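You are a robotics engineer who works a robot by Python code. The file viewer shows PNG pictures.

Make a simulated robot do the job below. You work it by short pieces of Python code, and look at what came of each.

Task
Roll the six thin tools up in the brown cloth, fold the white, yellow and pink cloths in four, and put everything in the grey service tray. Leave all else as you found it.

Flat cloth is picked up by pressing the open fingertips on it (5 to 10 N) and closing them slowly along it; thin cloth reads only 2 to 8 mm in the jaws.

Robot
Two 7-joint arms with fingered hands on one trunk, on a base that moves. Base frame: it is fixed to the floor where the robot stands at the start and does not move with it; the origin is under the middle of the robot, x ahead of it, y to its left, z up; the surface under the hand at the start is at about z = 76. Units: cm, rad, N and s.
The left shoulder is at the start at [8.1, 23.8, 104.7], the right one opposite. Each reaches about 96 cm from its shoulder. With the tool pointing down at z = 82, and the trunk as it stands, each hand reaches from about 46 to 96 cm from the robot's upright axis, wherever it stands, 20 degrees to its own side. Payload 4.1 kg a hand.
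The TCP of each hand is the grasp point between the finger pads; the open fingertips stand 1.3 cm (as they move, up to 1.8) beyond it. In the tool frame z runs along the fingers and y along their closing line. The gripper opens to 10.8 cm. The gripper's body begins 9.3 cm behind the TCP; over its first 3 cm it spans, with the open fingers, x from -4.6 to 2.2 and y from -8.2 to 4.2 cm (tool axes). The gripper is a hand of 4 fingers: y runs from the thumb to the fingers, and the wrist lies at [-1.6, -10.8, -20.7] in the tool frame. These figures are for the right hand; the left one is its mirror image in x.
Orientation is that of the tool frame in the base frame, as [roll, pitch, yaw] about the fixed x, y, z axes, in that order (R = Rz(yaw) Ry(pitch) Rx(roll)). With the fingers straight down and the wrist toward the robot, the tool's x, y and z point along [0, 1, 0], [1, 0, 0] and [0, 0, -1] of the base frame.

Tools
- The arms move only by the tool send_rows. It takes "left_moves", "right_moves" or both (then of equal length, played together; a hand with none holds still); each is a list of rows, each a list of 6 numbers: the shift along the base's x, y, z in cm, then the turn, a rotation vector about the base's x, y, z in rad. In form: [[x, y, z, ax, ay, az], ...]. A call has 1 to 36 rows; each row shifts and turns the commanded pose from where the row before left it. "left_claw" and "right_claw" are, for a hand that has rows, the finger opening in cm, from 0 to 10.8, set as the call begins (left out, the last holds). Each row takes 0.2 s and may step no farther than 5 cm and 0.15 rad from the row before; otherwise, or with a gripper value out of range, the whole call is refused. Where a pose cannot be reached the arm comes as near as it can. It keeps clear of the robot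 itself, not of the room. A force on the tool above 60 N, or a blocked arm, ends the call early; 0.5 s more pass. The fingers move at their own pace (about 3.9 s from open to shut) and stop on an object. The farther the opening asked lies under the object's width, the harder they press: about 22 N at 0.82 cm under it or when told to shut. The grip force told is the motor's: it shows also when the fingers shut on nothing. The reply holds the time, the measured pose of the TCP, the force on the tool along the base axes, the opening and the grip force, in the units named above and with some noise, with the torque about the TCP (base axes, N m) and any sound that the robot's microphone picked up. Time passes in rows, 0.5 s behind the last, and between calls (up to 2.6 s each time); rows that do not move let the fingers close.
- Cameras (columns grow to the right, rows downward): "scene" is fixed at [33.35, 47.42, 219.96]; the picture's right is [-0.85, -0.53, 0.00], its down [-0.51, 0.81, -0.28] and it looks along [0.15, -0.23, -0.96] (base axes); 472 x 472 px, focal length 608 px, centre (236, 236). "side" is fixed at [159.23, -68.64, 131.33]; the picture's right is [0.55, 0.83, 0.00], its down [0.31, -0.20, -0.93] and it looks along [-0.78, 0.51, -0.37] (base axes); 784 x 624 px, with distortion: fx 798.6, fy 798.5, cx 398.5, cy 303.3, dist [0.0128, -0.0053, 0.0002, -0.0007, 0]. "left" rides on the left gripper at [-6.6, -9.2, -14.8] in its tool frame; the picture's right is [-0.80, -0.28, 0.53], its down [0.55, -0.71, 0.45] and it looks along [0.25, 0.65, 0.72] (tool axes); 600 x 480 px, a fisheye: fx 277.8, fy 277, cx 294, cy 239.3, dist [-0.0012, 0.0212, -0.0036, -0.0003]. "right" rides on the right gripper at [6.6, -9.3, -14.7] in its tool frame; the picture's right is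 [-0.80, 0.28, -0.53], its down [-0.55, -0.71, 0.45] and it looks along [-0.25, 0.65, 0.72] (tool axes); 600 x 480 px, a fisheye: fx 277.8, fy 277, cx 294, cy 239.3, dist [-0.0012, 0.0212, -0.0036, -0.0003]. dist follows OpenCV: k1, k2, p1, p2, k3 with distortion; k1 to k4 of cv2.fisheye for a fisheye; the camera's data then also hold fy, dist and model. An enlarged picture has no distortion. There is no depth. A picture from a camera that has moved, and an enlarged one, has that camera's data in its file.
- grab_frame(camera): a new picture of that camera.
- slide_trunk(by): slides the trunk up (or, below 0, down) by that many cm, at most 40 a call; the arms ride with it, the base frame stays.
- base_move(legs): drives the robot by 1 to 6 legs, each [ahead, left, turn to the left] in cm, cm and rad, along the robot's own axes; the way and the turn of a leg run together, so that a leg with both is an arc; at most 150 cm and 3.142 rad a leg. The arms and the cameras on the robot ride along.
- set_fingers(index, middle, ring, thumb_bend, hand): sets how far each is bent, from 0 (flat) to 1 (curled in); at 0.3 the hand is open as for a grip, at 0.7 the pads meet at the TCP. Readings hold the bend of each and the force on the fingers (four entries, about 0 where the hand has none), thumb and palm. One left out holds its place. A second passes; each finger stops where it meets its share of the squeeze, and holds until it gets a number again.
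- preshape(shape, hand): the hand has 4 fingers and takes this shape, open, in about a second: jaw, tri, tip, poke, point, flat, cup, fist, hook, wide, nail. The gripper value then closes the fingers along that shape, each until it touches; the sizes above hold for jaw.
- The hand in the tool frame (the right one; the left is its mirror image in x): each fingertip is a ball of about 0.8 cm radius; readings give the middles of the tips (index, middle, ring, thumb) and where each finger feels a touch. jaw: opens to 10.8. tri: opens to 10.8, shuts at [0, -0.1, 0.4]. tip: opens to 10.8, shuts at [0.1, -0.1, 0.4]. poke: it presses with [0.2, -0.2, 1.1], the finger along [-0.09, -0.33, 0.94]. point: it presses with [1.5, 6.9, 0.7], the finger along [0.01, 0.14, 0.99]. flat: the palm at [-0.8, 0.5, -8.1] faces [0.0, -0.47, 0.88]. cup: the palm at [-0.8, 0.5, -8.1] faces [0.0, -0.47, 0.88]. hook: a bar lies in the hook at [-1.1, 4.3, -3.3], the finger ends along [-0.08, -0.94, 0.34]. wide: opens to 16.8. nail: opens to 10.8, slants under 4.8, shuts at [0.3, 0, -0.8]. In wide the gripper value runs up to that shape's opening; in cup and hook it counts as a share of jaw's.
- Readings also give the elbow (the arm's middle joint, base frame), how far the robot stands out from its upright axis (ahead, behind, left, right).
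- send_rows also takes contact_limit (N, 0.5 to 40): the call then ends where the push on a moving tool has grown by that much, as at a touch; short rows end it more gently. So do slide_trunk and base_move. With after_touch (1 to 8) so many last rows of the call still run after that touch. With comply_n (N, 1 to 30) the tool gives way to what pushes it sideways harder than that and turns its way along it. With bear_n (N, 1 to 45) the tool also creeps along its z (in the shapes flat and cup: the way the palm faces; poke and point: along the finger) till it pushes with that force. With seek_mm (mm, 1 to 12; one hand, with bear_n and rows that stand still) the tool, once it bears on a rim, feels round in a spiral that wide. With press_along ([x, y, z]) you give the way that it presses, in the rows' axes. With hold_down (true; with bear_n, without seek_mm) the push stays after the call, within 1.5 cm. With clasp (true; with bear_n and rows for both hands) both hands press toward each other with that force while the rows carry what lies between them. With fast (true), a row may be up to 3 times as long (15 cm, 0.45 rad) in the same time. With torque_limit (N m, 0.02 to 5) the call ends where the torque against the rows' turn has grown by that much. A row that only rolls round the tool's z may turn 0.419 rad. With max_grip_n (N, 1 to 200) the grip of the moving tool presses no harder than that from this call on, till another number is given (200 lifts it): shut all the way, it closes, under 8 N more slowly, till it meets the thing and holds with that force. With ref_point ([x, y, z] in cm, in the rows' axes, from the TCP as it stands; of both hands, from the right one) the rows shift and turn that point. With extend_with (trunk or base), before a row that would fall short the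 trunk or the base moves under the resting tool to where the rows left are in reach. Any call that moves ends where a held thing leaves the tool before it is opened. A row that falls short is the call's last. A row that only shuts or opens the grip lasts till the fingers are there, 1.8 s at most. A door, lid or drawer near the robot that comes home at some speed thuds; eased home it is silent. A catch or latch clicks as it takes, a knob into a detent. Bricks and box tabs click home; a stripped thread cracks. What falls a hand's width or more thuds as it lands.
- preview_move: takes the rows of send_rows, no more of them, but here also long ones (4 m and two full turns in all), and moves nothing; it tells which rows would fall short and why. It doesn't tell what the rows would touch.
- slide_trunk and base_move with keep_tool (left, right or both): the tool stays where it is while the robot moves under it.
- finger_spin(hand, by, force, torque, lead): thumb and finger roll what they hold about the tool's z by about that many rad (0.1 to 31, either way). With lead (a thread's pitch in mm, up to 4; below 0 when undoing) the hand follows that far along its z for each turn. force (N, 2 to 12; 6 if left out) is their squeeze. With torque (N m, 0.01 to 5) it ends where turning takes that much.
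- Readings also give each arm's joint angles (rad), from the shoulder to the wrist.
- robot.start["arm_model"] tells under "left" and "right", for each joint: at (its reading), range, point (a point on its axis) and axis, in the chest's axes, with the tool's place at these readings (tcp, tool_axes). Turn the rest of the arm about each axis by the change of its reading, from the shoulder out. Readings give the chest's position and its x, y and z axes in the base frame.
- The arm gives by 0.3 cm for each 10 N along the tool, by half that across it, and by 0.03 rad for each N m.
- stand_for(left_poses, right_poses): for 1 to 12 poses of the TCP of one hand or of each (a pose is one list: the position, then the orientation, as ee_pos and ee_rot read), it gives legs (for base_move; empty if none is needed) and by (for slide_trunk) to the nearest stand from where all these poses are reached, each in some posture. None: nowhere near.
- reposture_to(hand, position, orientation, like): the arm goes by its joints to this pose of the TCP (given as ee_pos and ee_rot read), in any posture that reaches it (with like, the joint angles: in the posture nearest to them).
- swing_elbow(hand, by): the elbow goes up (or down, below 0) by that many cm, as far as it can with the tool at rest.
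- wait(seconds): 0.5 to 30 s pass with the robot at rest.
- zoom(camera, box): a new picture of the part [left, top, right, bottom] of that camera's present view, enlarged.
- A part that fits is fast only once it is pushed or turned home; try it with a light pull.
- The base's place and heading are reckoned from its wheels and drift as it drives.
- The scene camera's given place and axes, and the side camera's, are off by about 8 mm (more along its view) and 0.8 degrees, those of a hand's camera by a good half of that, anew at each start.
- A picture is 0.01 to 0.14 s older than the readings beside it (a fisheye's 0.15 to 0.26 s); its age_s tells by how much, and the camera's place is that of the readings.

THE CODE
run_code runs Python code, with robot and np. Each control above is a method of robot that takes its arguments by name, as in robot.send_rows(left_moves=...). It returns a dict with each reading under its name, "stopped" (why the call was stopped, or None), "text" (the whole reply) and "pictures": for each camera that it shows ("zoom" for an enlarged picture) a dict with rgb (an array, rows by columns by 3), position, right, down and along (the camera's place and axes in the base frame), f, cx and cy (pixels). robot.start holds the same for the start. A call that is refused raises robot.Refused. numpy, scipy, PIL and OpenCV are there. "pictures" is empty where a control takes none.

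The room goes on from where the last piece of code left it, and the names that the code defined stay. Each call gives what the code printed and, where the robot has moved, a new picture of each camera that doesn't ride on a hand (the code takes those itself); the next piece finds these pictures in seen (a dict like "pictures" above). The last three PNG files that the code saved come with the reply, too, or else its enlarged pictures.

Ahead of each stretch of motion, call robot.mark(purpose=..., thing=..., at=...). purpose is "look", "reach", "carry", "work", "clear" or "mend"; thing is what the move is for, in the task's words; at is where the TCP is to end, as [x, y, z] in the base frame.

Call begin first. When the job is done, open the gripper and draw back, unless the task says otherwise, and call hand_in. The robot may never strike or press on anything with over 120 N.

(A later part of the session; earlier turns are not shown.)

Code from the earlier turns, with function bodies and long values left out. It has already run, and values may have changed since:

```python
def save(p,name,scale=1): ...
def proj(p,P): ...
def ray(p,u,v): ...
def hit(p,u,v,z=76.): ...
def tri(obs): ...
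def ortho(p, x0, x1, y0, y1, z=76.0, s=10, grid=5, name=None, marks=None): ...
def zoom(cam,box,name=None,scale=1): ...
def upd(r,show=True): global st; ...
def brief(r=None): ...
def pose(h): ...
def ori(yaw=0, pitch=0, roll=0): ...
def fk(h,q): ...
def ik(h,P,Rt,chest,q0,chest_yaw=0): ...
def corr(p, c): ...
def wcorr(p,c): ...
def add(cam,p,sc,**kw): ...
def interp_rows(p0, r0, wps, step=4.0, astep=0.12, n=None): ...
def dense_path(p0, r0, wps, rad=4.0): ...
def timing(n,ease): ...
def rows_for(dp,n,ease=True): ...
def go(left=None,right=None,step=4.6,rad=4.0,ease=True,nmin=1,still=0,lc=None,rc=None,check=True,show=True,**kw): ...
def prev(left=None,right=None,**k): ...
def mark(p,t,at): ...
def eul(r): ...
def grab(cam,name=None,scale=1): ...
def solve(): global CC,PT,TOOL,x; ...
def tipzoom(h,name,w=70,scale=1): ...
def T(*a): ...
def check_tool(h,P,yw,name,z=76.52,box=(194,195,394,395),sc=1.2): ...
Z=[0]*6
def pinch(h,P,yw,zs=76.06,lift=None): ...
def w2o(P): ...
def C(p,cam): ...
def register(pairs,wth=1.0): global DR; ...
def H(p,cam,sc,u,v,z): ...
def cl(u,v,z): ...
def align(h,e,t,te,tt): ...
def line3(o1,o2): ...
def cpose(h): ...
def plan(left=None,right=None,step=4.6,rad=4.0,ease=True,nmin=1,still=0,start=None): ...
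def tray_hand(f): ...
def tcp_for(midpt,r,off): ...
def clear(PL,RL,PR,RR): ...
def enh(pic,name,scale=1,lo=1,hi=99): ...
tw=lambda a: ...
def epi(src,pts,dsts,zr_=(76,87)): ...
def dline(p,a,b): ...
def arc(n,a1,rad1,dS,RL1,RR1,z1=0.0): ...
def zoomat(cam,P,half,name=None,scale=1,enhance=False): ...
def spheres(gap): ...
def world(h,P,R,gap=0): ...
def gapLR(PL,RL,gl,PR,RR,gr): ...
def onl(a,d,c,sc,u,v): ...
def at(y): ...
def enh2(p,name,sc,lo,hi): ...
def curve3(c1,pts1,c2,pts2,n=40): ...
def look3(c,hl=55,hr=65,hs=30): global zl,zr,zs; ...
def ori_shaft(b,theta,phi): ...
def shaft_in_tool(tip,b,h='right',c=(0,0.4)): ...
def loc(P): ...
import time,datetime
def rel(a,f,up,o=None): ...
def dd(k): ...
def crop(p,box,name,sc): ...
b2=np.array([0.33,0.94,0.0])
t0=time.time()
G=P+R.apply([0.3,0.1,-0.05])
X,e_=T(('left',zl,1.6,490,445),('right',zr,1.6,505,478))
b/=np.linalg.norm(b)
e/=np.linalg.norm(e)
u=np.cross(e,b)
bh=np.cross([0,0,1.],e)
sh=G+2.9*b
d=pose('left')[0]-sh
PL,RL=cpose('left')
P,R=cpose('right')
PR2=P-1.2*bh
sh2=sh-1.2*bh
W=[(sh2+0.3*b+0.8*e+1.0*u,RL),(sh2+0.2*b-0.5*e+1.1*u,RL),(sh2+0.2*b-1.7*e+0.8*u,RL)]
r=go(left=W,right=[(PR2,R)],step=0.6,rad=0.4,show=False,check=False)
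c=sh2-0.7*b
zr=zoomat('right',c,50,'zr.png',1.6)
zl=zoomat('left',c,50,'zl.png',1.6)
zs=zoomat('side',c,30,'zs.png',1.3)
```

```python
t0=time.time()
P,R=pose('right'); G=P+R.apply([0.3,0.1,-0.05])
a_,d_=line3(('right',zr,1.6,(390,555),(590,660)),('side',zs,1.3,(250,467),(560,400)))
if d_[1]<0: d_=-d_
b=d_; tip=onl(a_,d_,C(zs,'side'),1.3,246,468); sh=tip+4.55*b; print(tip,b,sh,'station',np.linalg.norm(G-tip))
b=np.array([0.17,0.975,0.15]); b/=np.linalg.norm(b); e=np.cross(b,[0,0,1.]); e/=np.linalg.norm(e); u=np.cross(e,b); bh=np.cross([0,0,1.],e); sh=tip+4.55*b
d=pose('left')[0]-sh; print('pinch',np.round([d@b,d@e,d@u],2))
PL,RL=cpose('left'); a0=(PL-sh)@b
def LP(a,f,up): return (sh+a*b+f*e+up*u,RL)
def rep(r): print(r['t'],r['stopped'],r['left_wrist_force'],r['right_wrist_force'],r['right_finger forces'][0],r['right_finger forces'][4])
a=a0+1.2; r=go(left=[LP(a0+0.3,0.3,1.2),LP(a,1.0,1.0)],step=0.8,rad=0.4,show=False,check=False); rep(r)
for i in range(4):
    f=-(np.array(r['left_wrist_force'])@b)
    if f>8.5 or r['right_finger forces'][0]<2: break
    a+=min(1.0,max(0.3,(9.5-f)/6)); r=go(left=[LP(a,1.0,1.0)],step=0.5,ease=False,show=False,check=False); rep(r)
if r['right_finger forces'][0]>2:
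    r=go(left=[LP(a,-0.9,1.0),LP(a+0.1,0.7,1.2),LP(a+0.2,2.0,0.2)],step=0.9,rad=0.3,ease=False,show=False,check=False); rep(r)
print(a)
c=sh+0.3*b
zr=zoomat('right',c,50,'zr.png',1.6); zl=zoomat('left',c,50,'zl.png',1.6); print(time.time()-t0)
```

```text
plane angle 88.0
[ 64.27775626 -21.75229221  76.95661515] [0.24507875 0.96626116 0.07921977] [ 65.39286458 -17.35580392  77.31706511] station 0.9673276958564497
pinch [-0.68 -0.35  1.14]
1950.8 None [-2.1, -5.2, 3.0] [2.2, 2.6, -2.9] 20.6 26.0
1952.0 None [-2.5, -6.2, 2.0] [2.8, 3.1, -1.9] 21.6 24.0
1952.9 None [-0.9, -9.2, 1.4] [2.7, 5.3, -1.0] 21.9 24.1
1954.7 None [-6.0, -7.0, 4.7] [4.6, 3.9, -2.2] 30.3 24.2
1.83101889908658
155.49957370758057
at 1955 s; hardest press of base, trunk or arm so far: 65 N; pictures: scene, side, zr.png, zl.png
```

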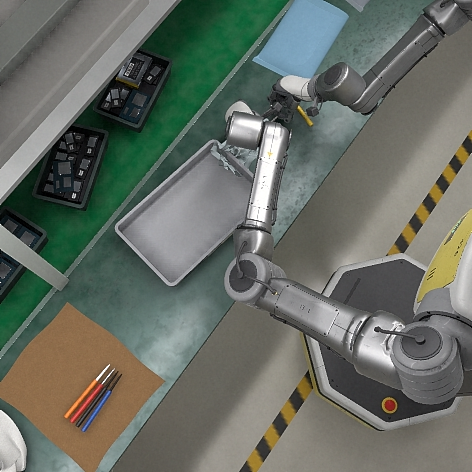

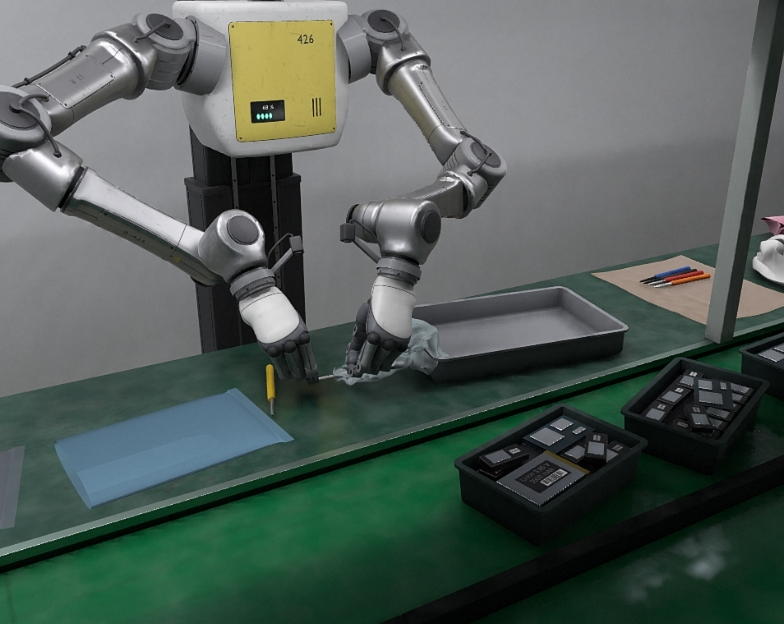

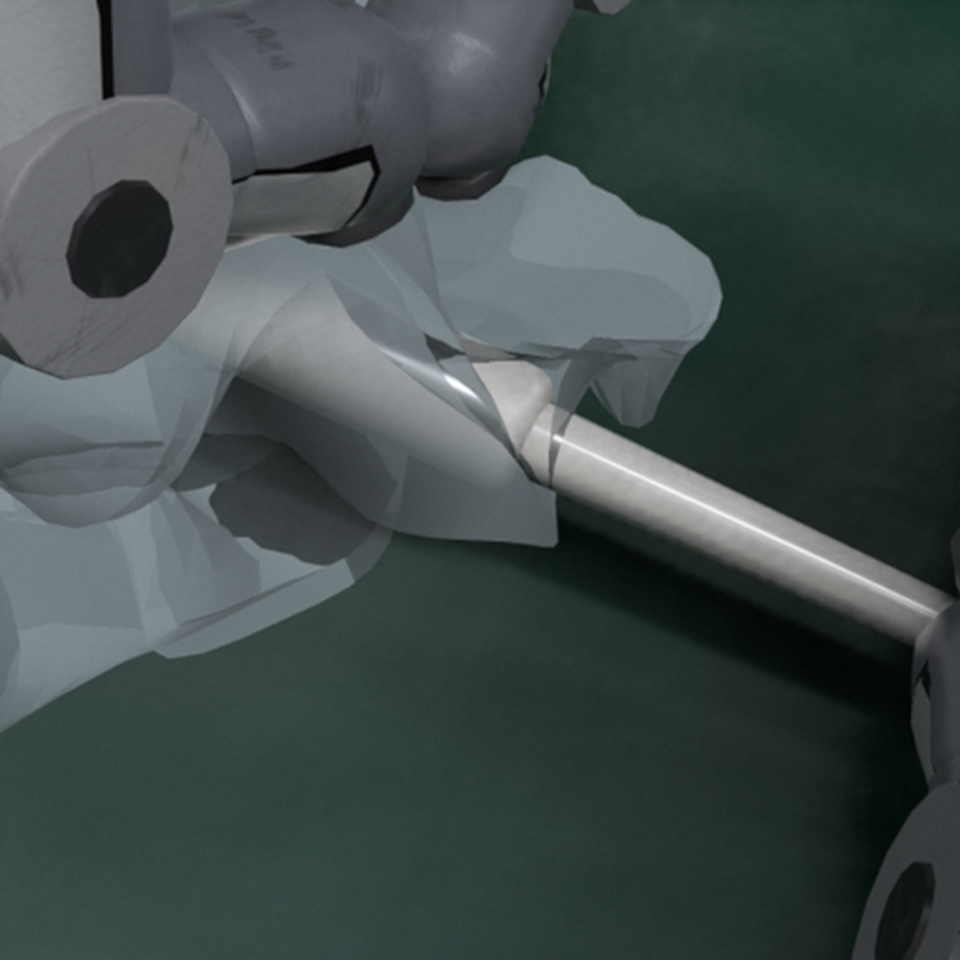

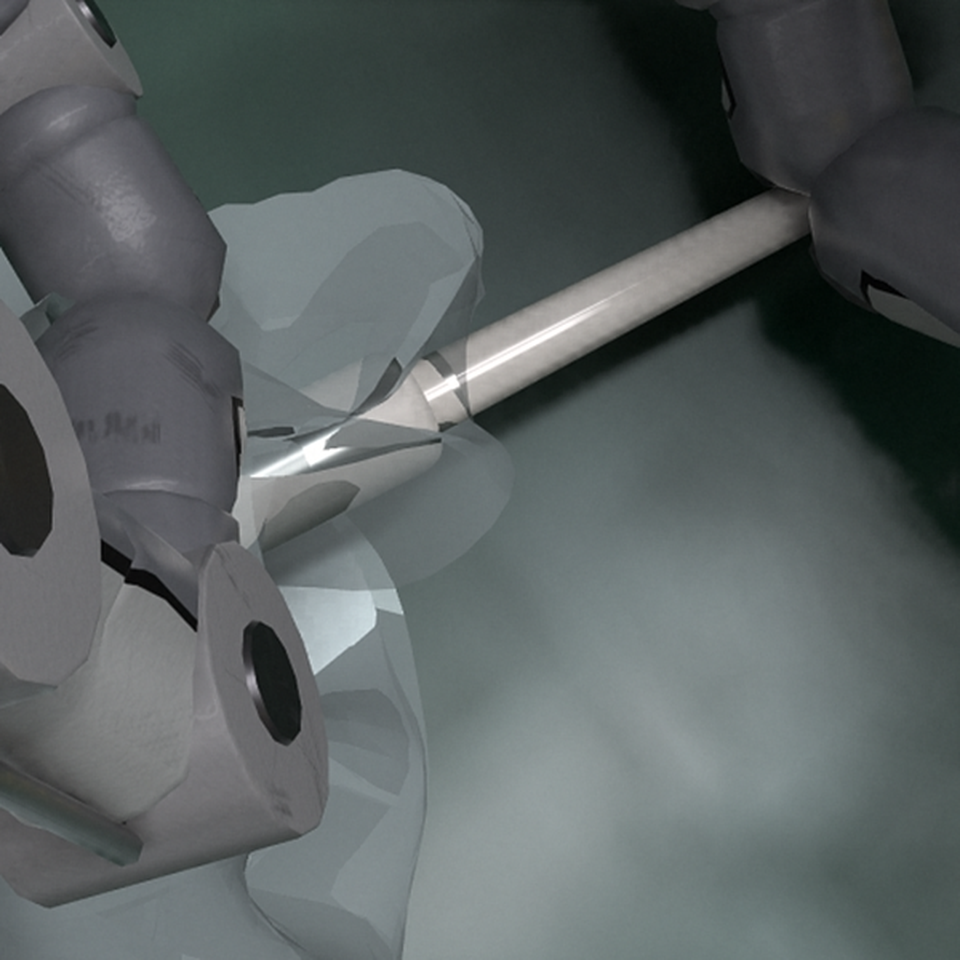

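```python
t0=time.time()
fm=0
for i,(da,f_,up) in enumerate(((0.6,1.4,0.5),(0.5,1.5,0.1),(0.5,0.8,0.95),(0.5,1.5,0.2),(0.4,1.2,0.7))):
    a+=da; r=go(left=[LP(a,f_,up)],step=0.45,ease=False,show=False,check=False); rep(r)
    f=-(np.array(r['left_wrist_force'])@b)
    if f>16.5 or r['right_finger forces'][0]<2 or f<fm-3: break
    fm=max(f,fm)
print(a)
c=sh+0.8*b
zr=zoomat('right',c,55,'zr.png',1.6); zl=zoomat('left',c,55,'zl.png',1.6); print(time.time()-t0)
```

```text
1958.8 None [0.3, -5.8, 0.8] [1.3, 2.4, -0.6] 28.7 24.2
1959.8 None [-0.9, -7.3, 3.0] [1.9, 3.1, -1.5] 27.8 25.8
1960.9 None [0.0, -10.3, -2.1] [-0.2, 5.5, 0.3] 24.8 26.0
1962.0 None [-1.5, -9.0, 1.1] [1.4, 4.7, -0.5] 25.3 25.8
1962.9 None [0.1, -12.1, -3.0] [1.2, 7.0, 0.8] 26.7 26.0
4.3310188990865806
155.05959129333496
at 1964 s; hardest press of base, trunk or arm so far: 65 N; pictures: scene, side, zr.png, zl.png
```

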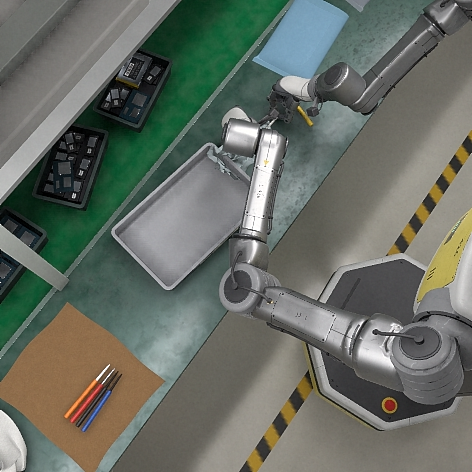

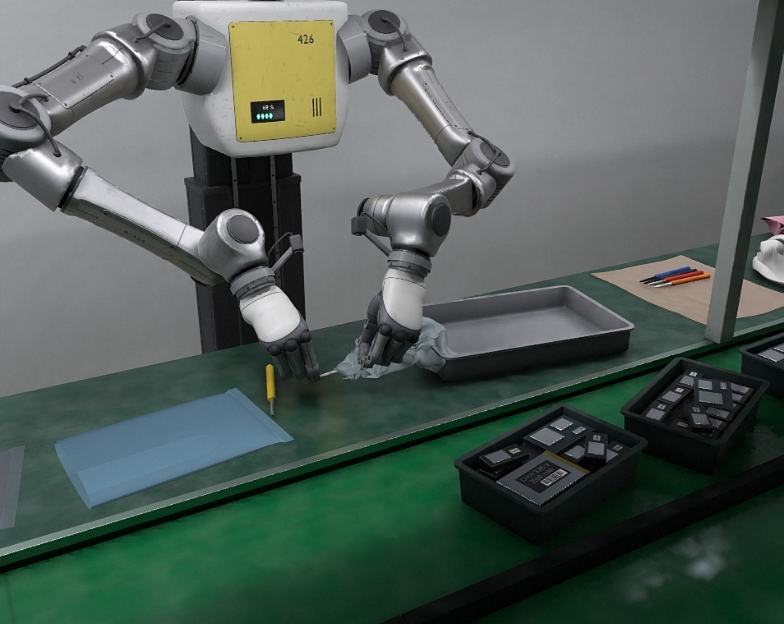

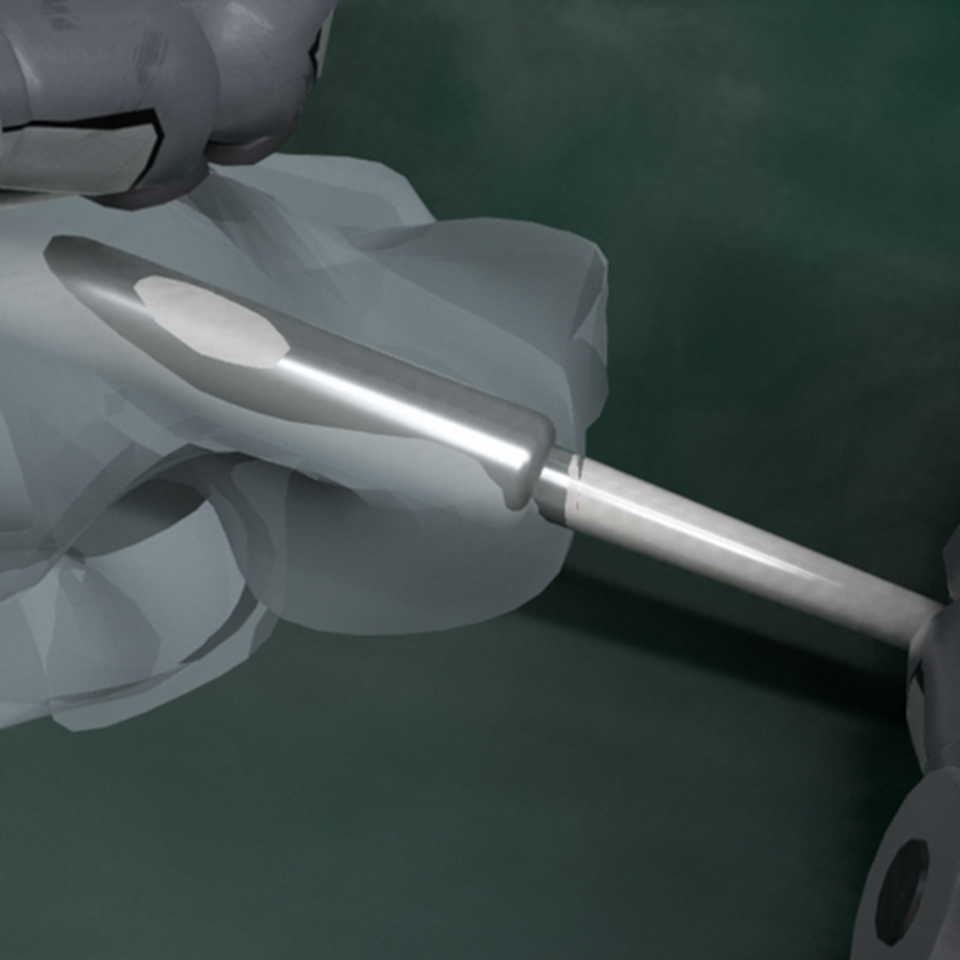

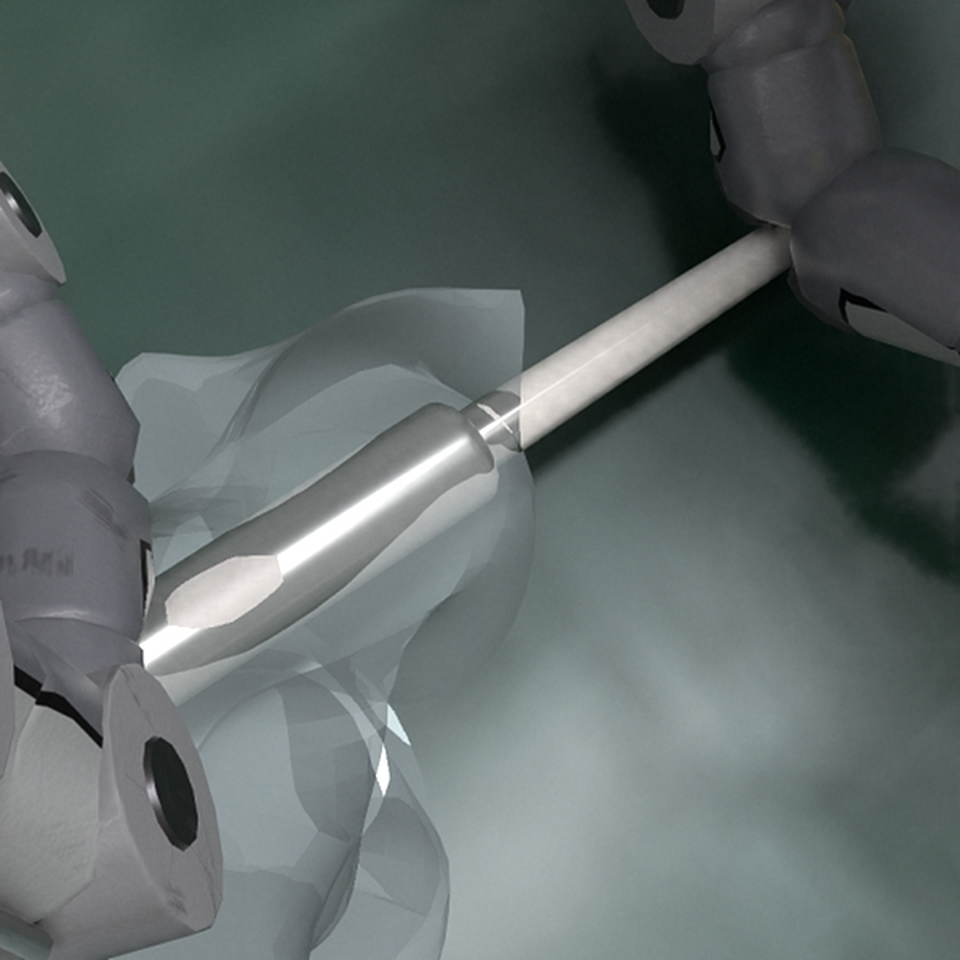

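```python
t0=time.time()
for i,(da,f_,up) in enumerate(((-0.6,0.7,1.8),(-0.6,0.3,2.9))):
    a+=da; r=go(left=[LP(a,f_,up)],step=0.5,ease=False,show=False,check=False); rep(r)
    if r['right_finger forces'][0]<2: break
c=sh+0.8*b+[0,0,0.6]
zr=zoomat('right',c,55,'zr.png',1.6); zl=zoomat('left',c,55,'zl.png',1.6); zs=zoomat('side',c,36,'zs.png',1.3); print(time.time()-t0)
```

```text
1967.2 None [1.0, -7.5, -3.7] [-0.4, 4.9, 1.9] 24.5 26.8
1968.4 None [1.3, -2.9, -2.4] [0.1, 0.7, 0.7] 37.1 26.5
110.16189980506897
at 1970 s; hardest press of base, trunk or arm so far: 65 N; pictures: scene, side, zr.png, zl.png, zs.png
```

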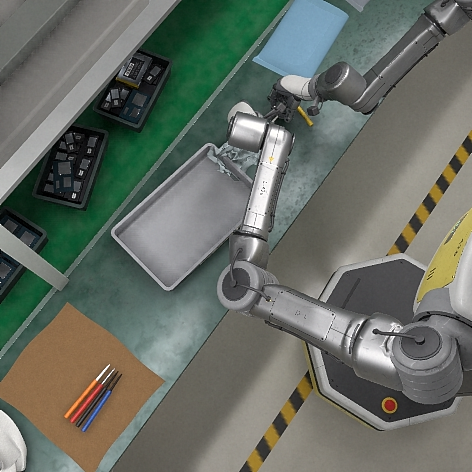

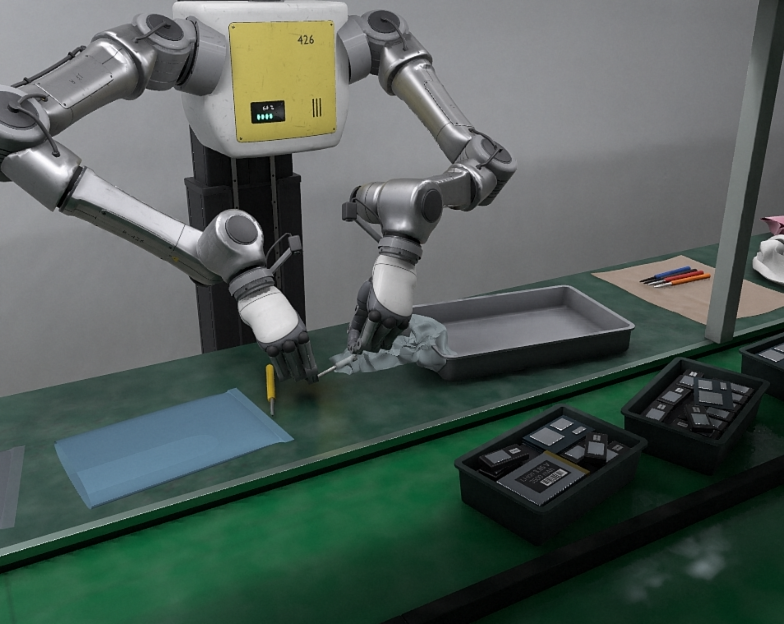

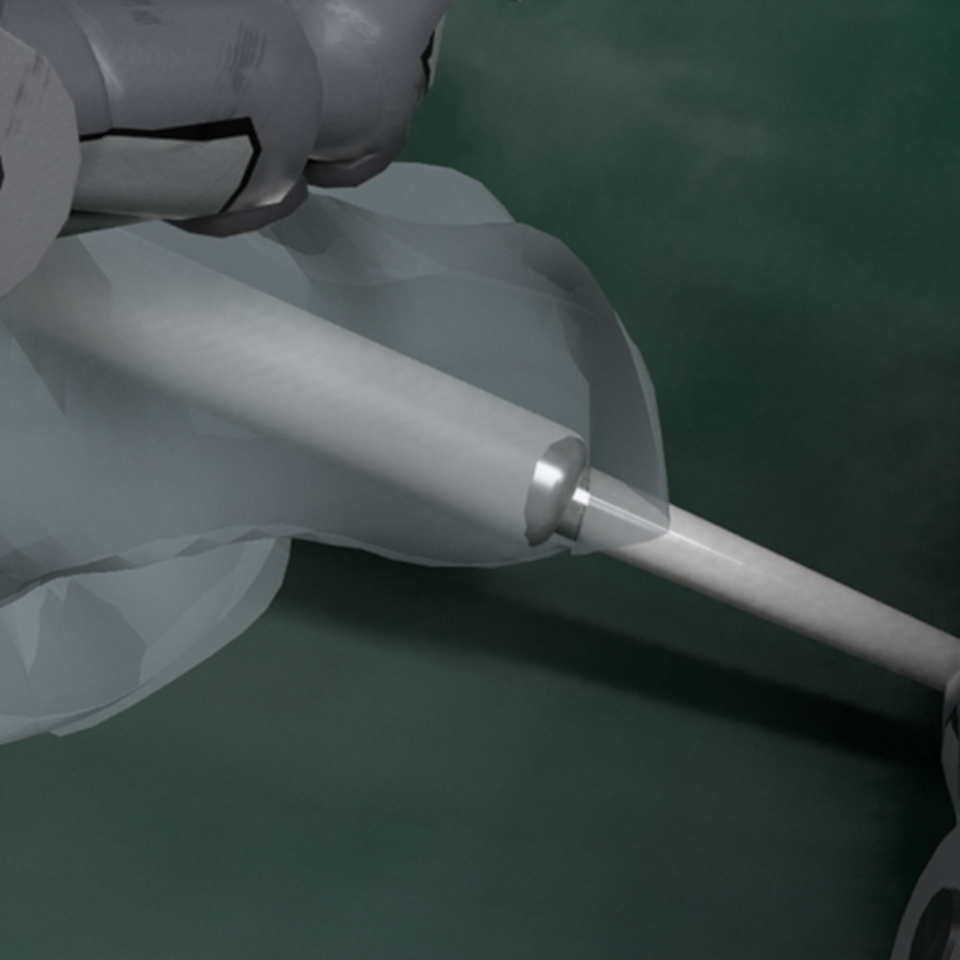

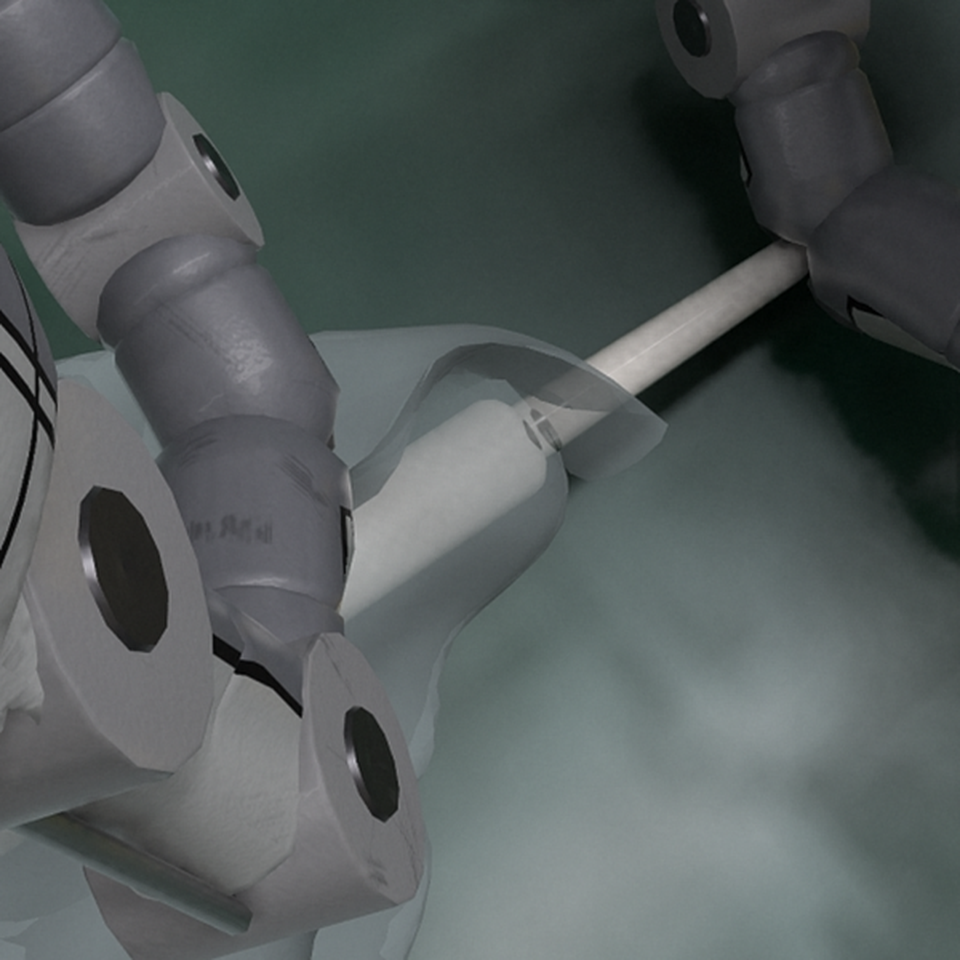

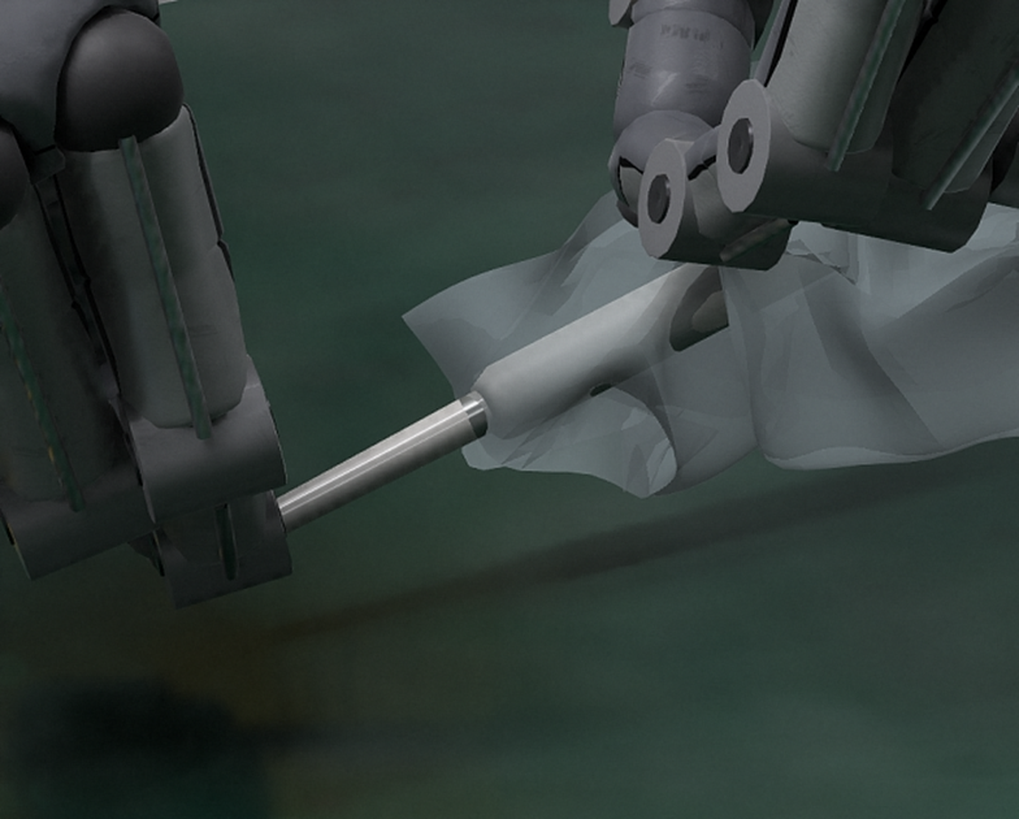

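```python
t0=time.time()
sh,e_=T(('right',zr,1.6,572,492),('side',zs,1.3,487,410),('left',zl,1.6,527,428)); P,R=pose('right'); 
a_,d_=line3(('right',zr,1.6,(300,355),(940,662)),('side',zs,1.3,(285,513),(640,325)))
if d_[1]<0: d_=-d_
b=d_; e=np.cross(b,[0,0,1.]); e/=np.linalg.norm(e); u=np.cross(e,b); bh=np.cross([0,0,1.],e); print(sh,e_,b); shaft_in_tool(sh-4.55*b,b,'right',(0.25,-0.2))
d=cpose('left')[0]-sh; a,f0,u0=d@b,d@e,d@u; print('pinch',a,f0,u0)
for i,(da,df,du) in enumerate(((0.7,-0.6,0.1),(0.7,-1.2,0.0),(0.7,-1.6,-0.1))):
    a+=da; r=go(left=[LP(a,f0+df,u0+du)],step=0.5,ease=False,show=False,check=False); rep(r)
    if r['right_finger forces'][0]<2 or -(np.array(r['left_wrist_force'])@b)>11: break
c=sh+0.8*b
zr=zoomat('right',c,50,'zr.png',1.6); zs=zoomat('side',c,30,'zs.png',1.3); print(time.time()-t0)
```

```text
plane angle 89.0
[ 64.98 -16.99  78.49] [0.02 0.09 0.11] [0.07290565 0.95344966 0.29260642]
station 0.39 centre [ 0.24 -0.18  0.05] perp -0.25 bt [ 0.99 -0.11  0.02]
pinch 3.0348564324592027 0.7366272745947756 1.6021007124035882
1973.1 None [1.8, -8.0, -3.7] [-0.9, 2.8, 1.8] 38.1 31.6
1974.8 None [-0.7, -2.3, 0.8] [1.1, -2.6, -0.6] 0.0 0.1
105.60534119606018
at 1975 s; hardest press of base, trunk or arm so far: 65 N; pictures: scene, side, zr.png, zs.png
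```

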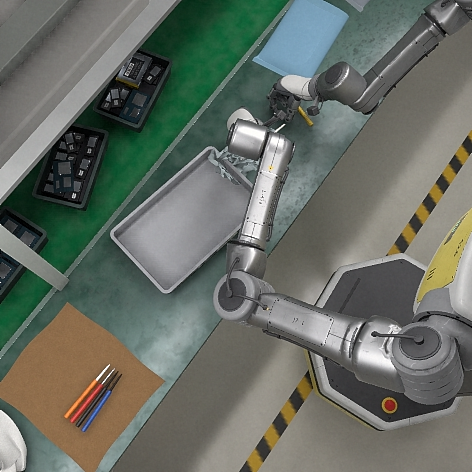

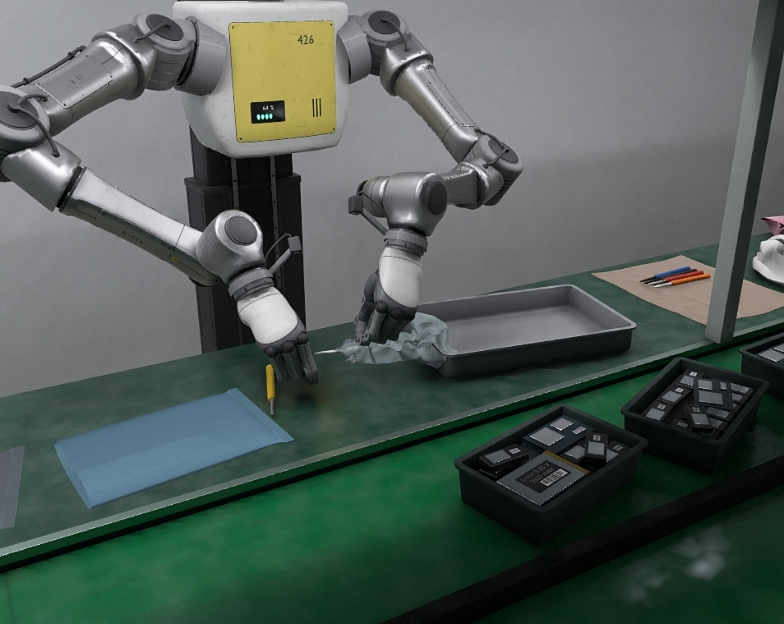

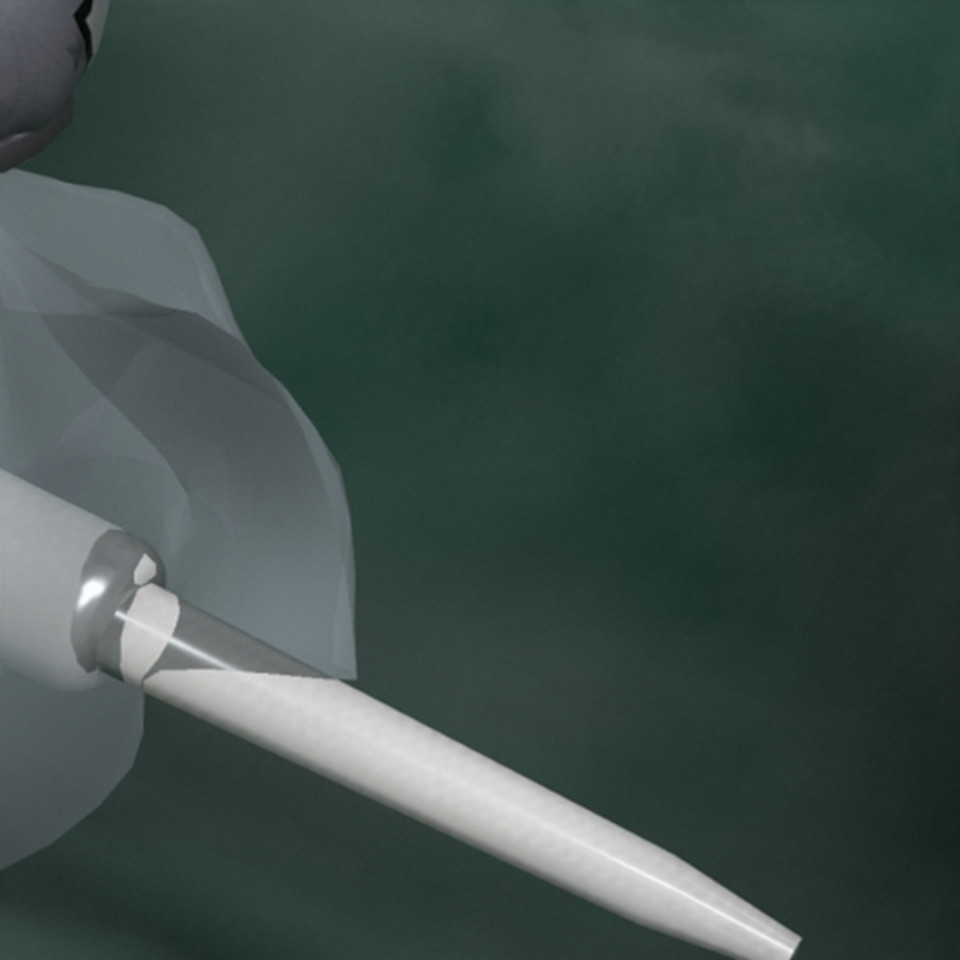

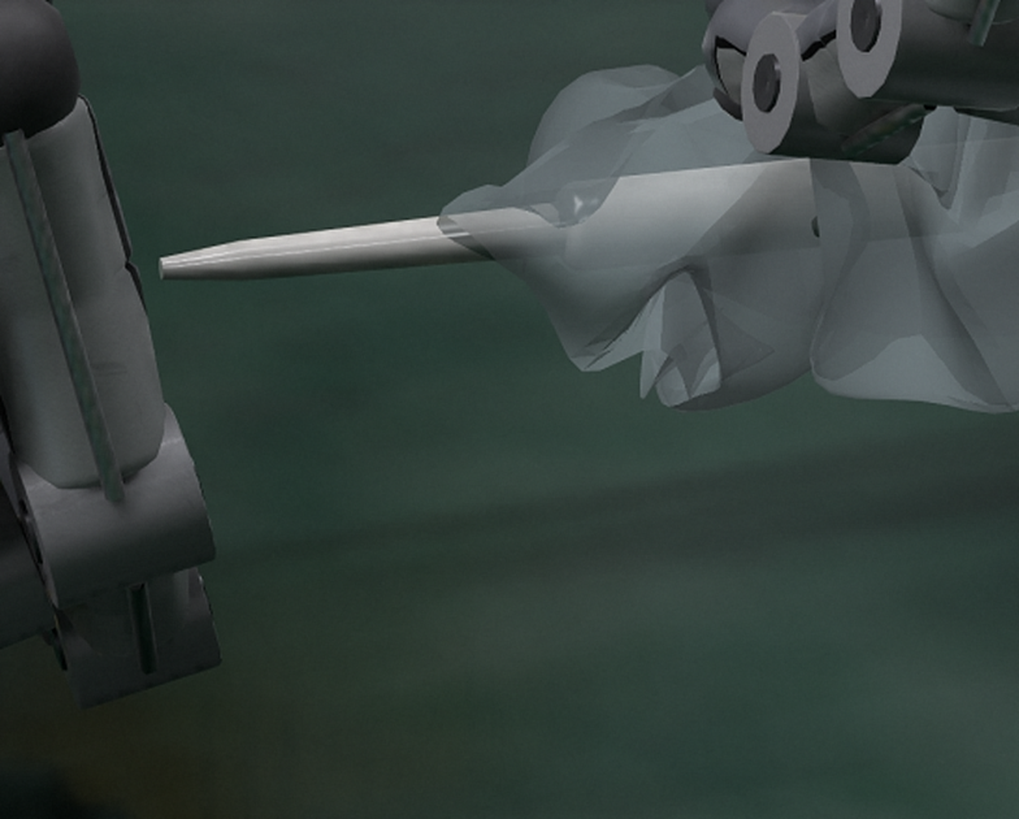

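```python
t0=time.time()
PL,RL=cpose('left'); P,R=cpose('right'); n_=RL.apply([0,-0.707,0.707]); print(PL,n_)
P1=np.array([PL[0]+1.2,PL[1]-0.3,78.2]); mark('mend','grey sleeve',P1)
r=go(left=[(P1,RL)],right=[(P+[0,-2,4],R)],step=1.6,rc=2.6,show=False,check=False)
r=upd(robot.send_rows(left_moves=[Z]*4+[list(-n_*0.7)+[0,0,0]]*2+[[0.2,0.3,1.2,0,0,0]]*4,left_claw=3.2),False); print(r['t'],r['left_ee_pos'],r['left_wrist_force'])
c=np.array([67,-12,78.])
zr=zoomat('right',c,100,'zr.png',1.6); zl=zoomat('left',c,110,'zl.png',1.6); zs=zoomat('side',c,75,'zs.png',1.3); print(time.time()-t0)
```

```text
[ 64.93 -12.84  81.49] [-0.88109062  0.02559291 -0.47193465]
1979.9 [68.19, -11.98, 83.63] [-0.6, -1.2, 0.4]
84.35244584083557
at 1980 s; hardest press of base, trunk or arm so far: 65 N; pictures: scene, side, zr.png, zl.png, zs.png
```

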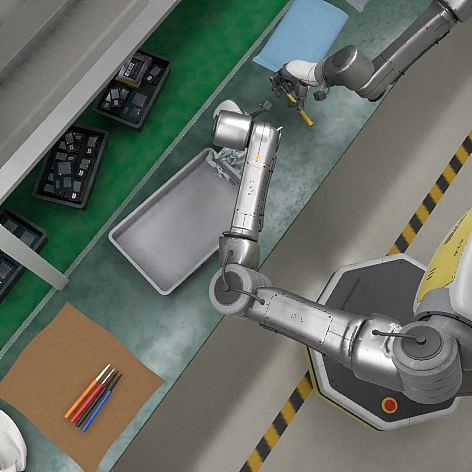

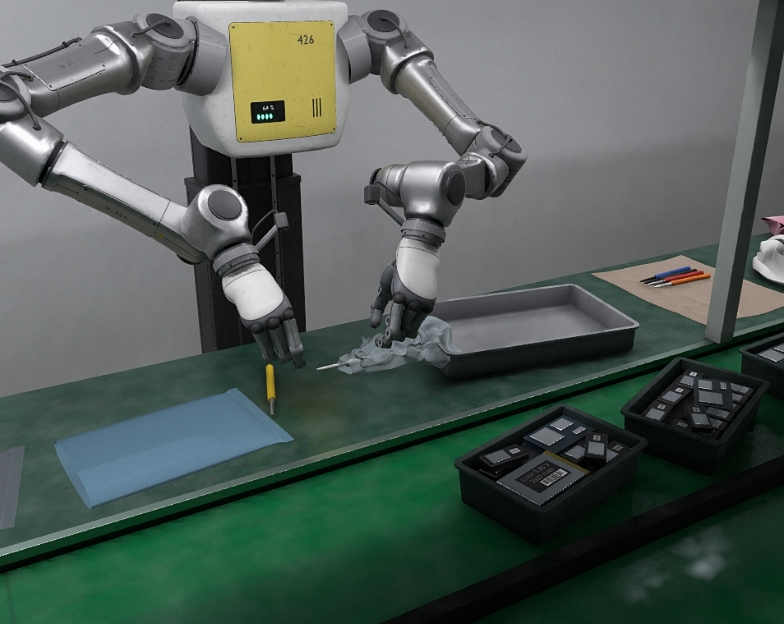

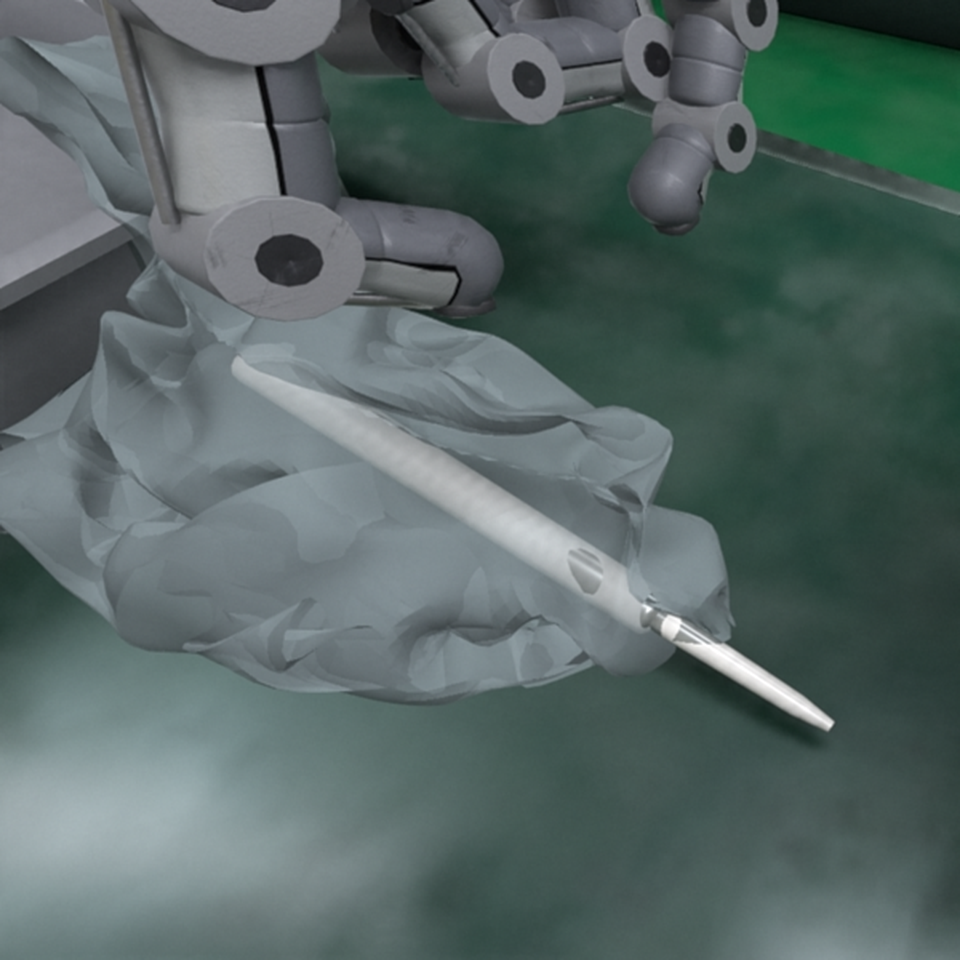

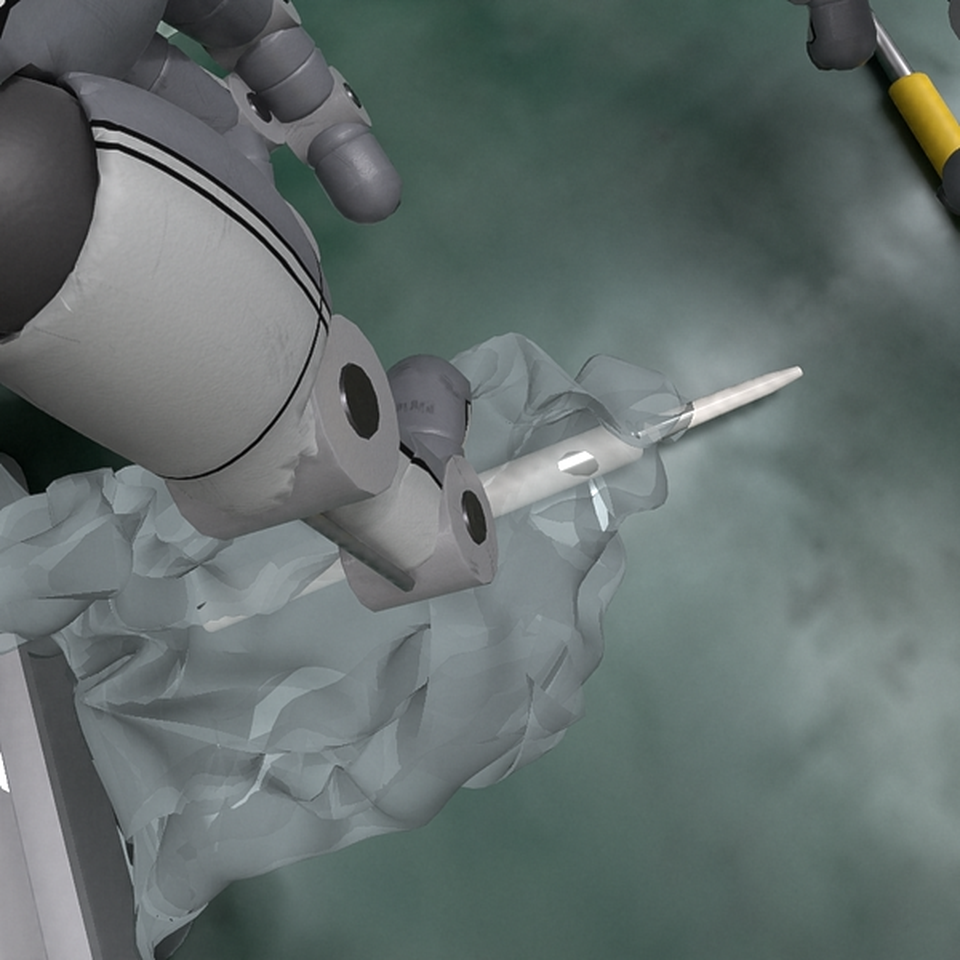

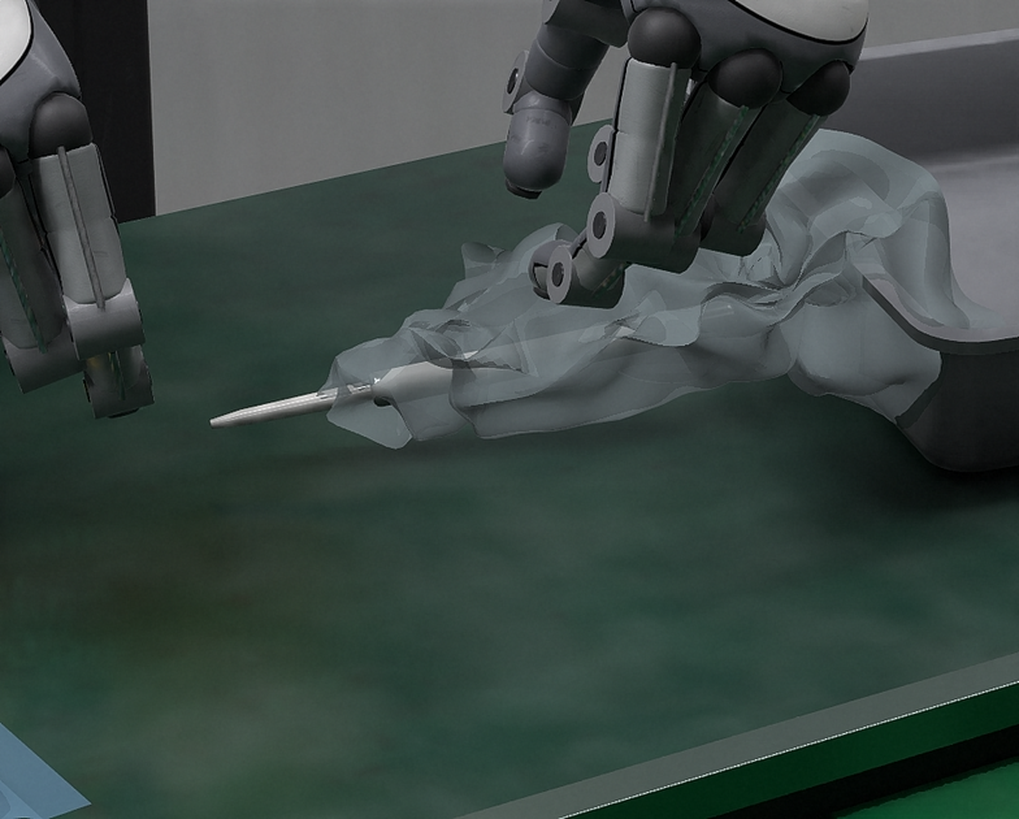

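```python
tip,e_=T(('left',zl,1.6,802,372),('right',zr,1.6,831,725),('side',zs,1.3,211,423)); print(tip,e_)
sh,e_=T(('left',zl,1.6,640,438),('right',zr,1.6,645,612),('side',zs,1.3,378,388)); print(sh,e_)
rr_,e_=T(('left',zl,1.6,203,622),('right',zr,1.6,233,362)); print(rr_,e_)
b=(sh-tip)/np.linalg.norm(sh-tip); print(b,tip+15*b); e=np.cross(b,[0,0,1.]); e/=np.linalg.norm(e); u=np.cross(e,b); bh=np.cross([0,0,1.],e)
zr=zoomat('right',sh,36,'zr.png',1.6); zl=zoomat('left',sh,42,'zl.png',1.6); zs=zoomat('side',sh,22,'zs.png',1.3)
```

```text
[ 62.13 -18.81  77.38] [0.09 0.04 0.07]
[ 63.57 -14.42  77.97] [0.25 0.15 0.16]
[66.62 -4.67 79.33] [0.05 0.05]
[0.3091681  0.9425333  0.12667304] [66.76752149 -4.67200046 79.28009561]
at 1980 s; hardest press of base, trunk or arm so far: 65 N; pictures: zr.png, zl.png, zs.png
```

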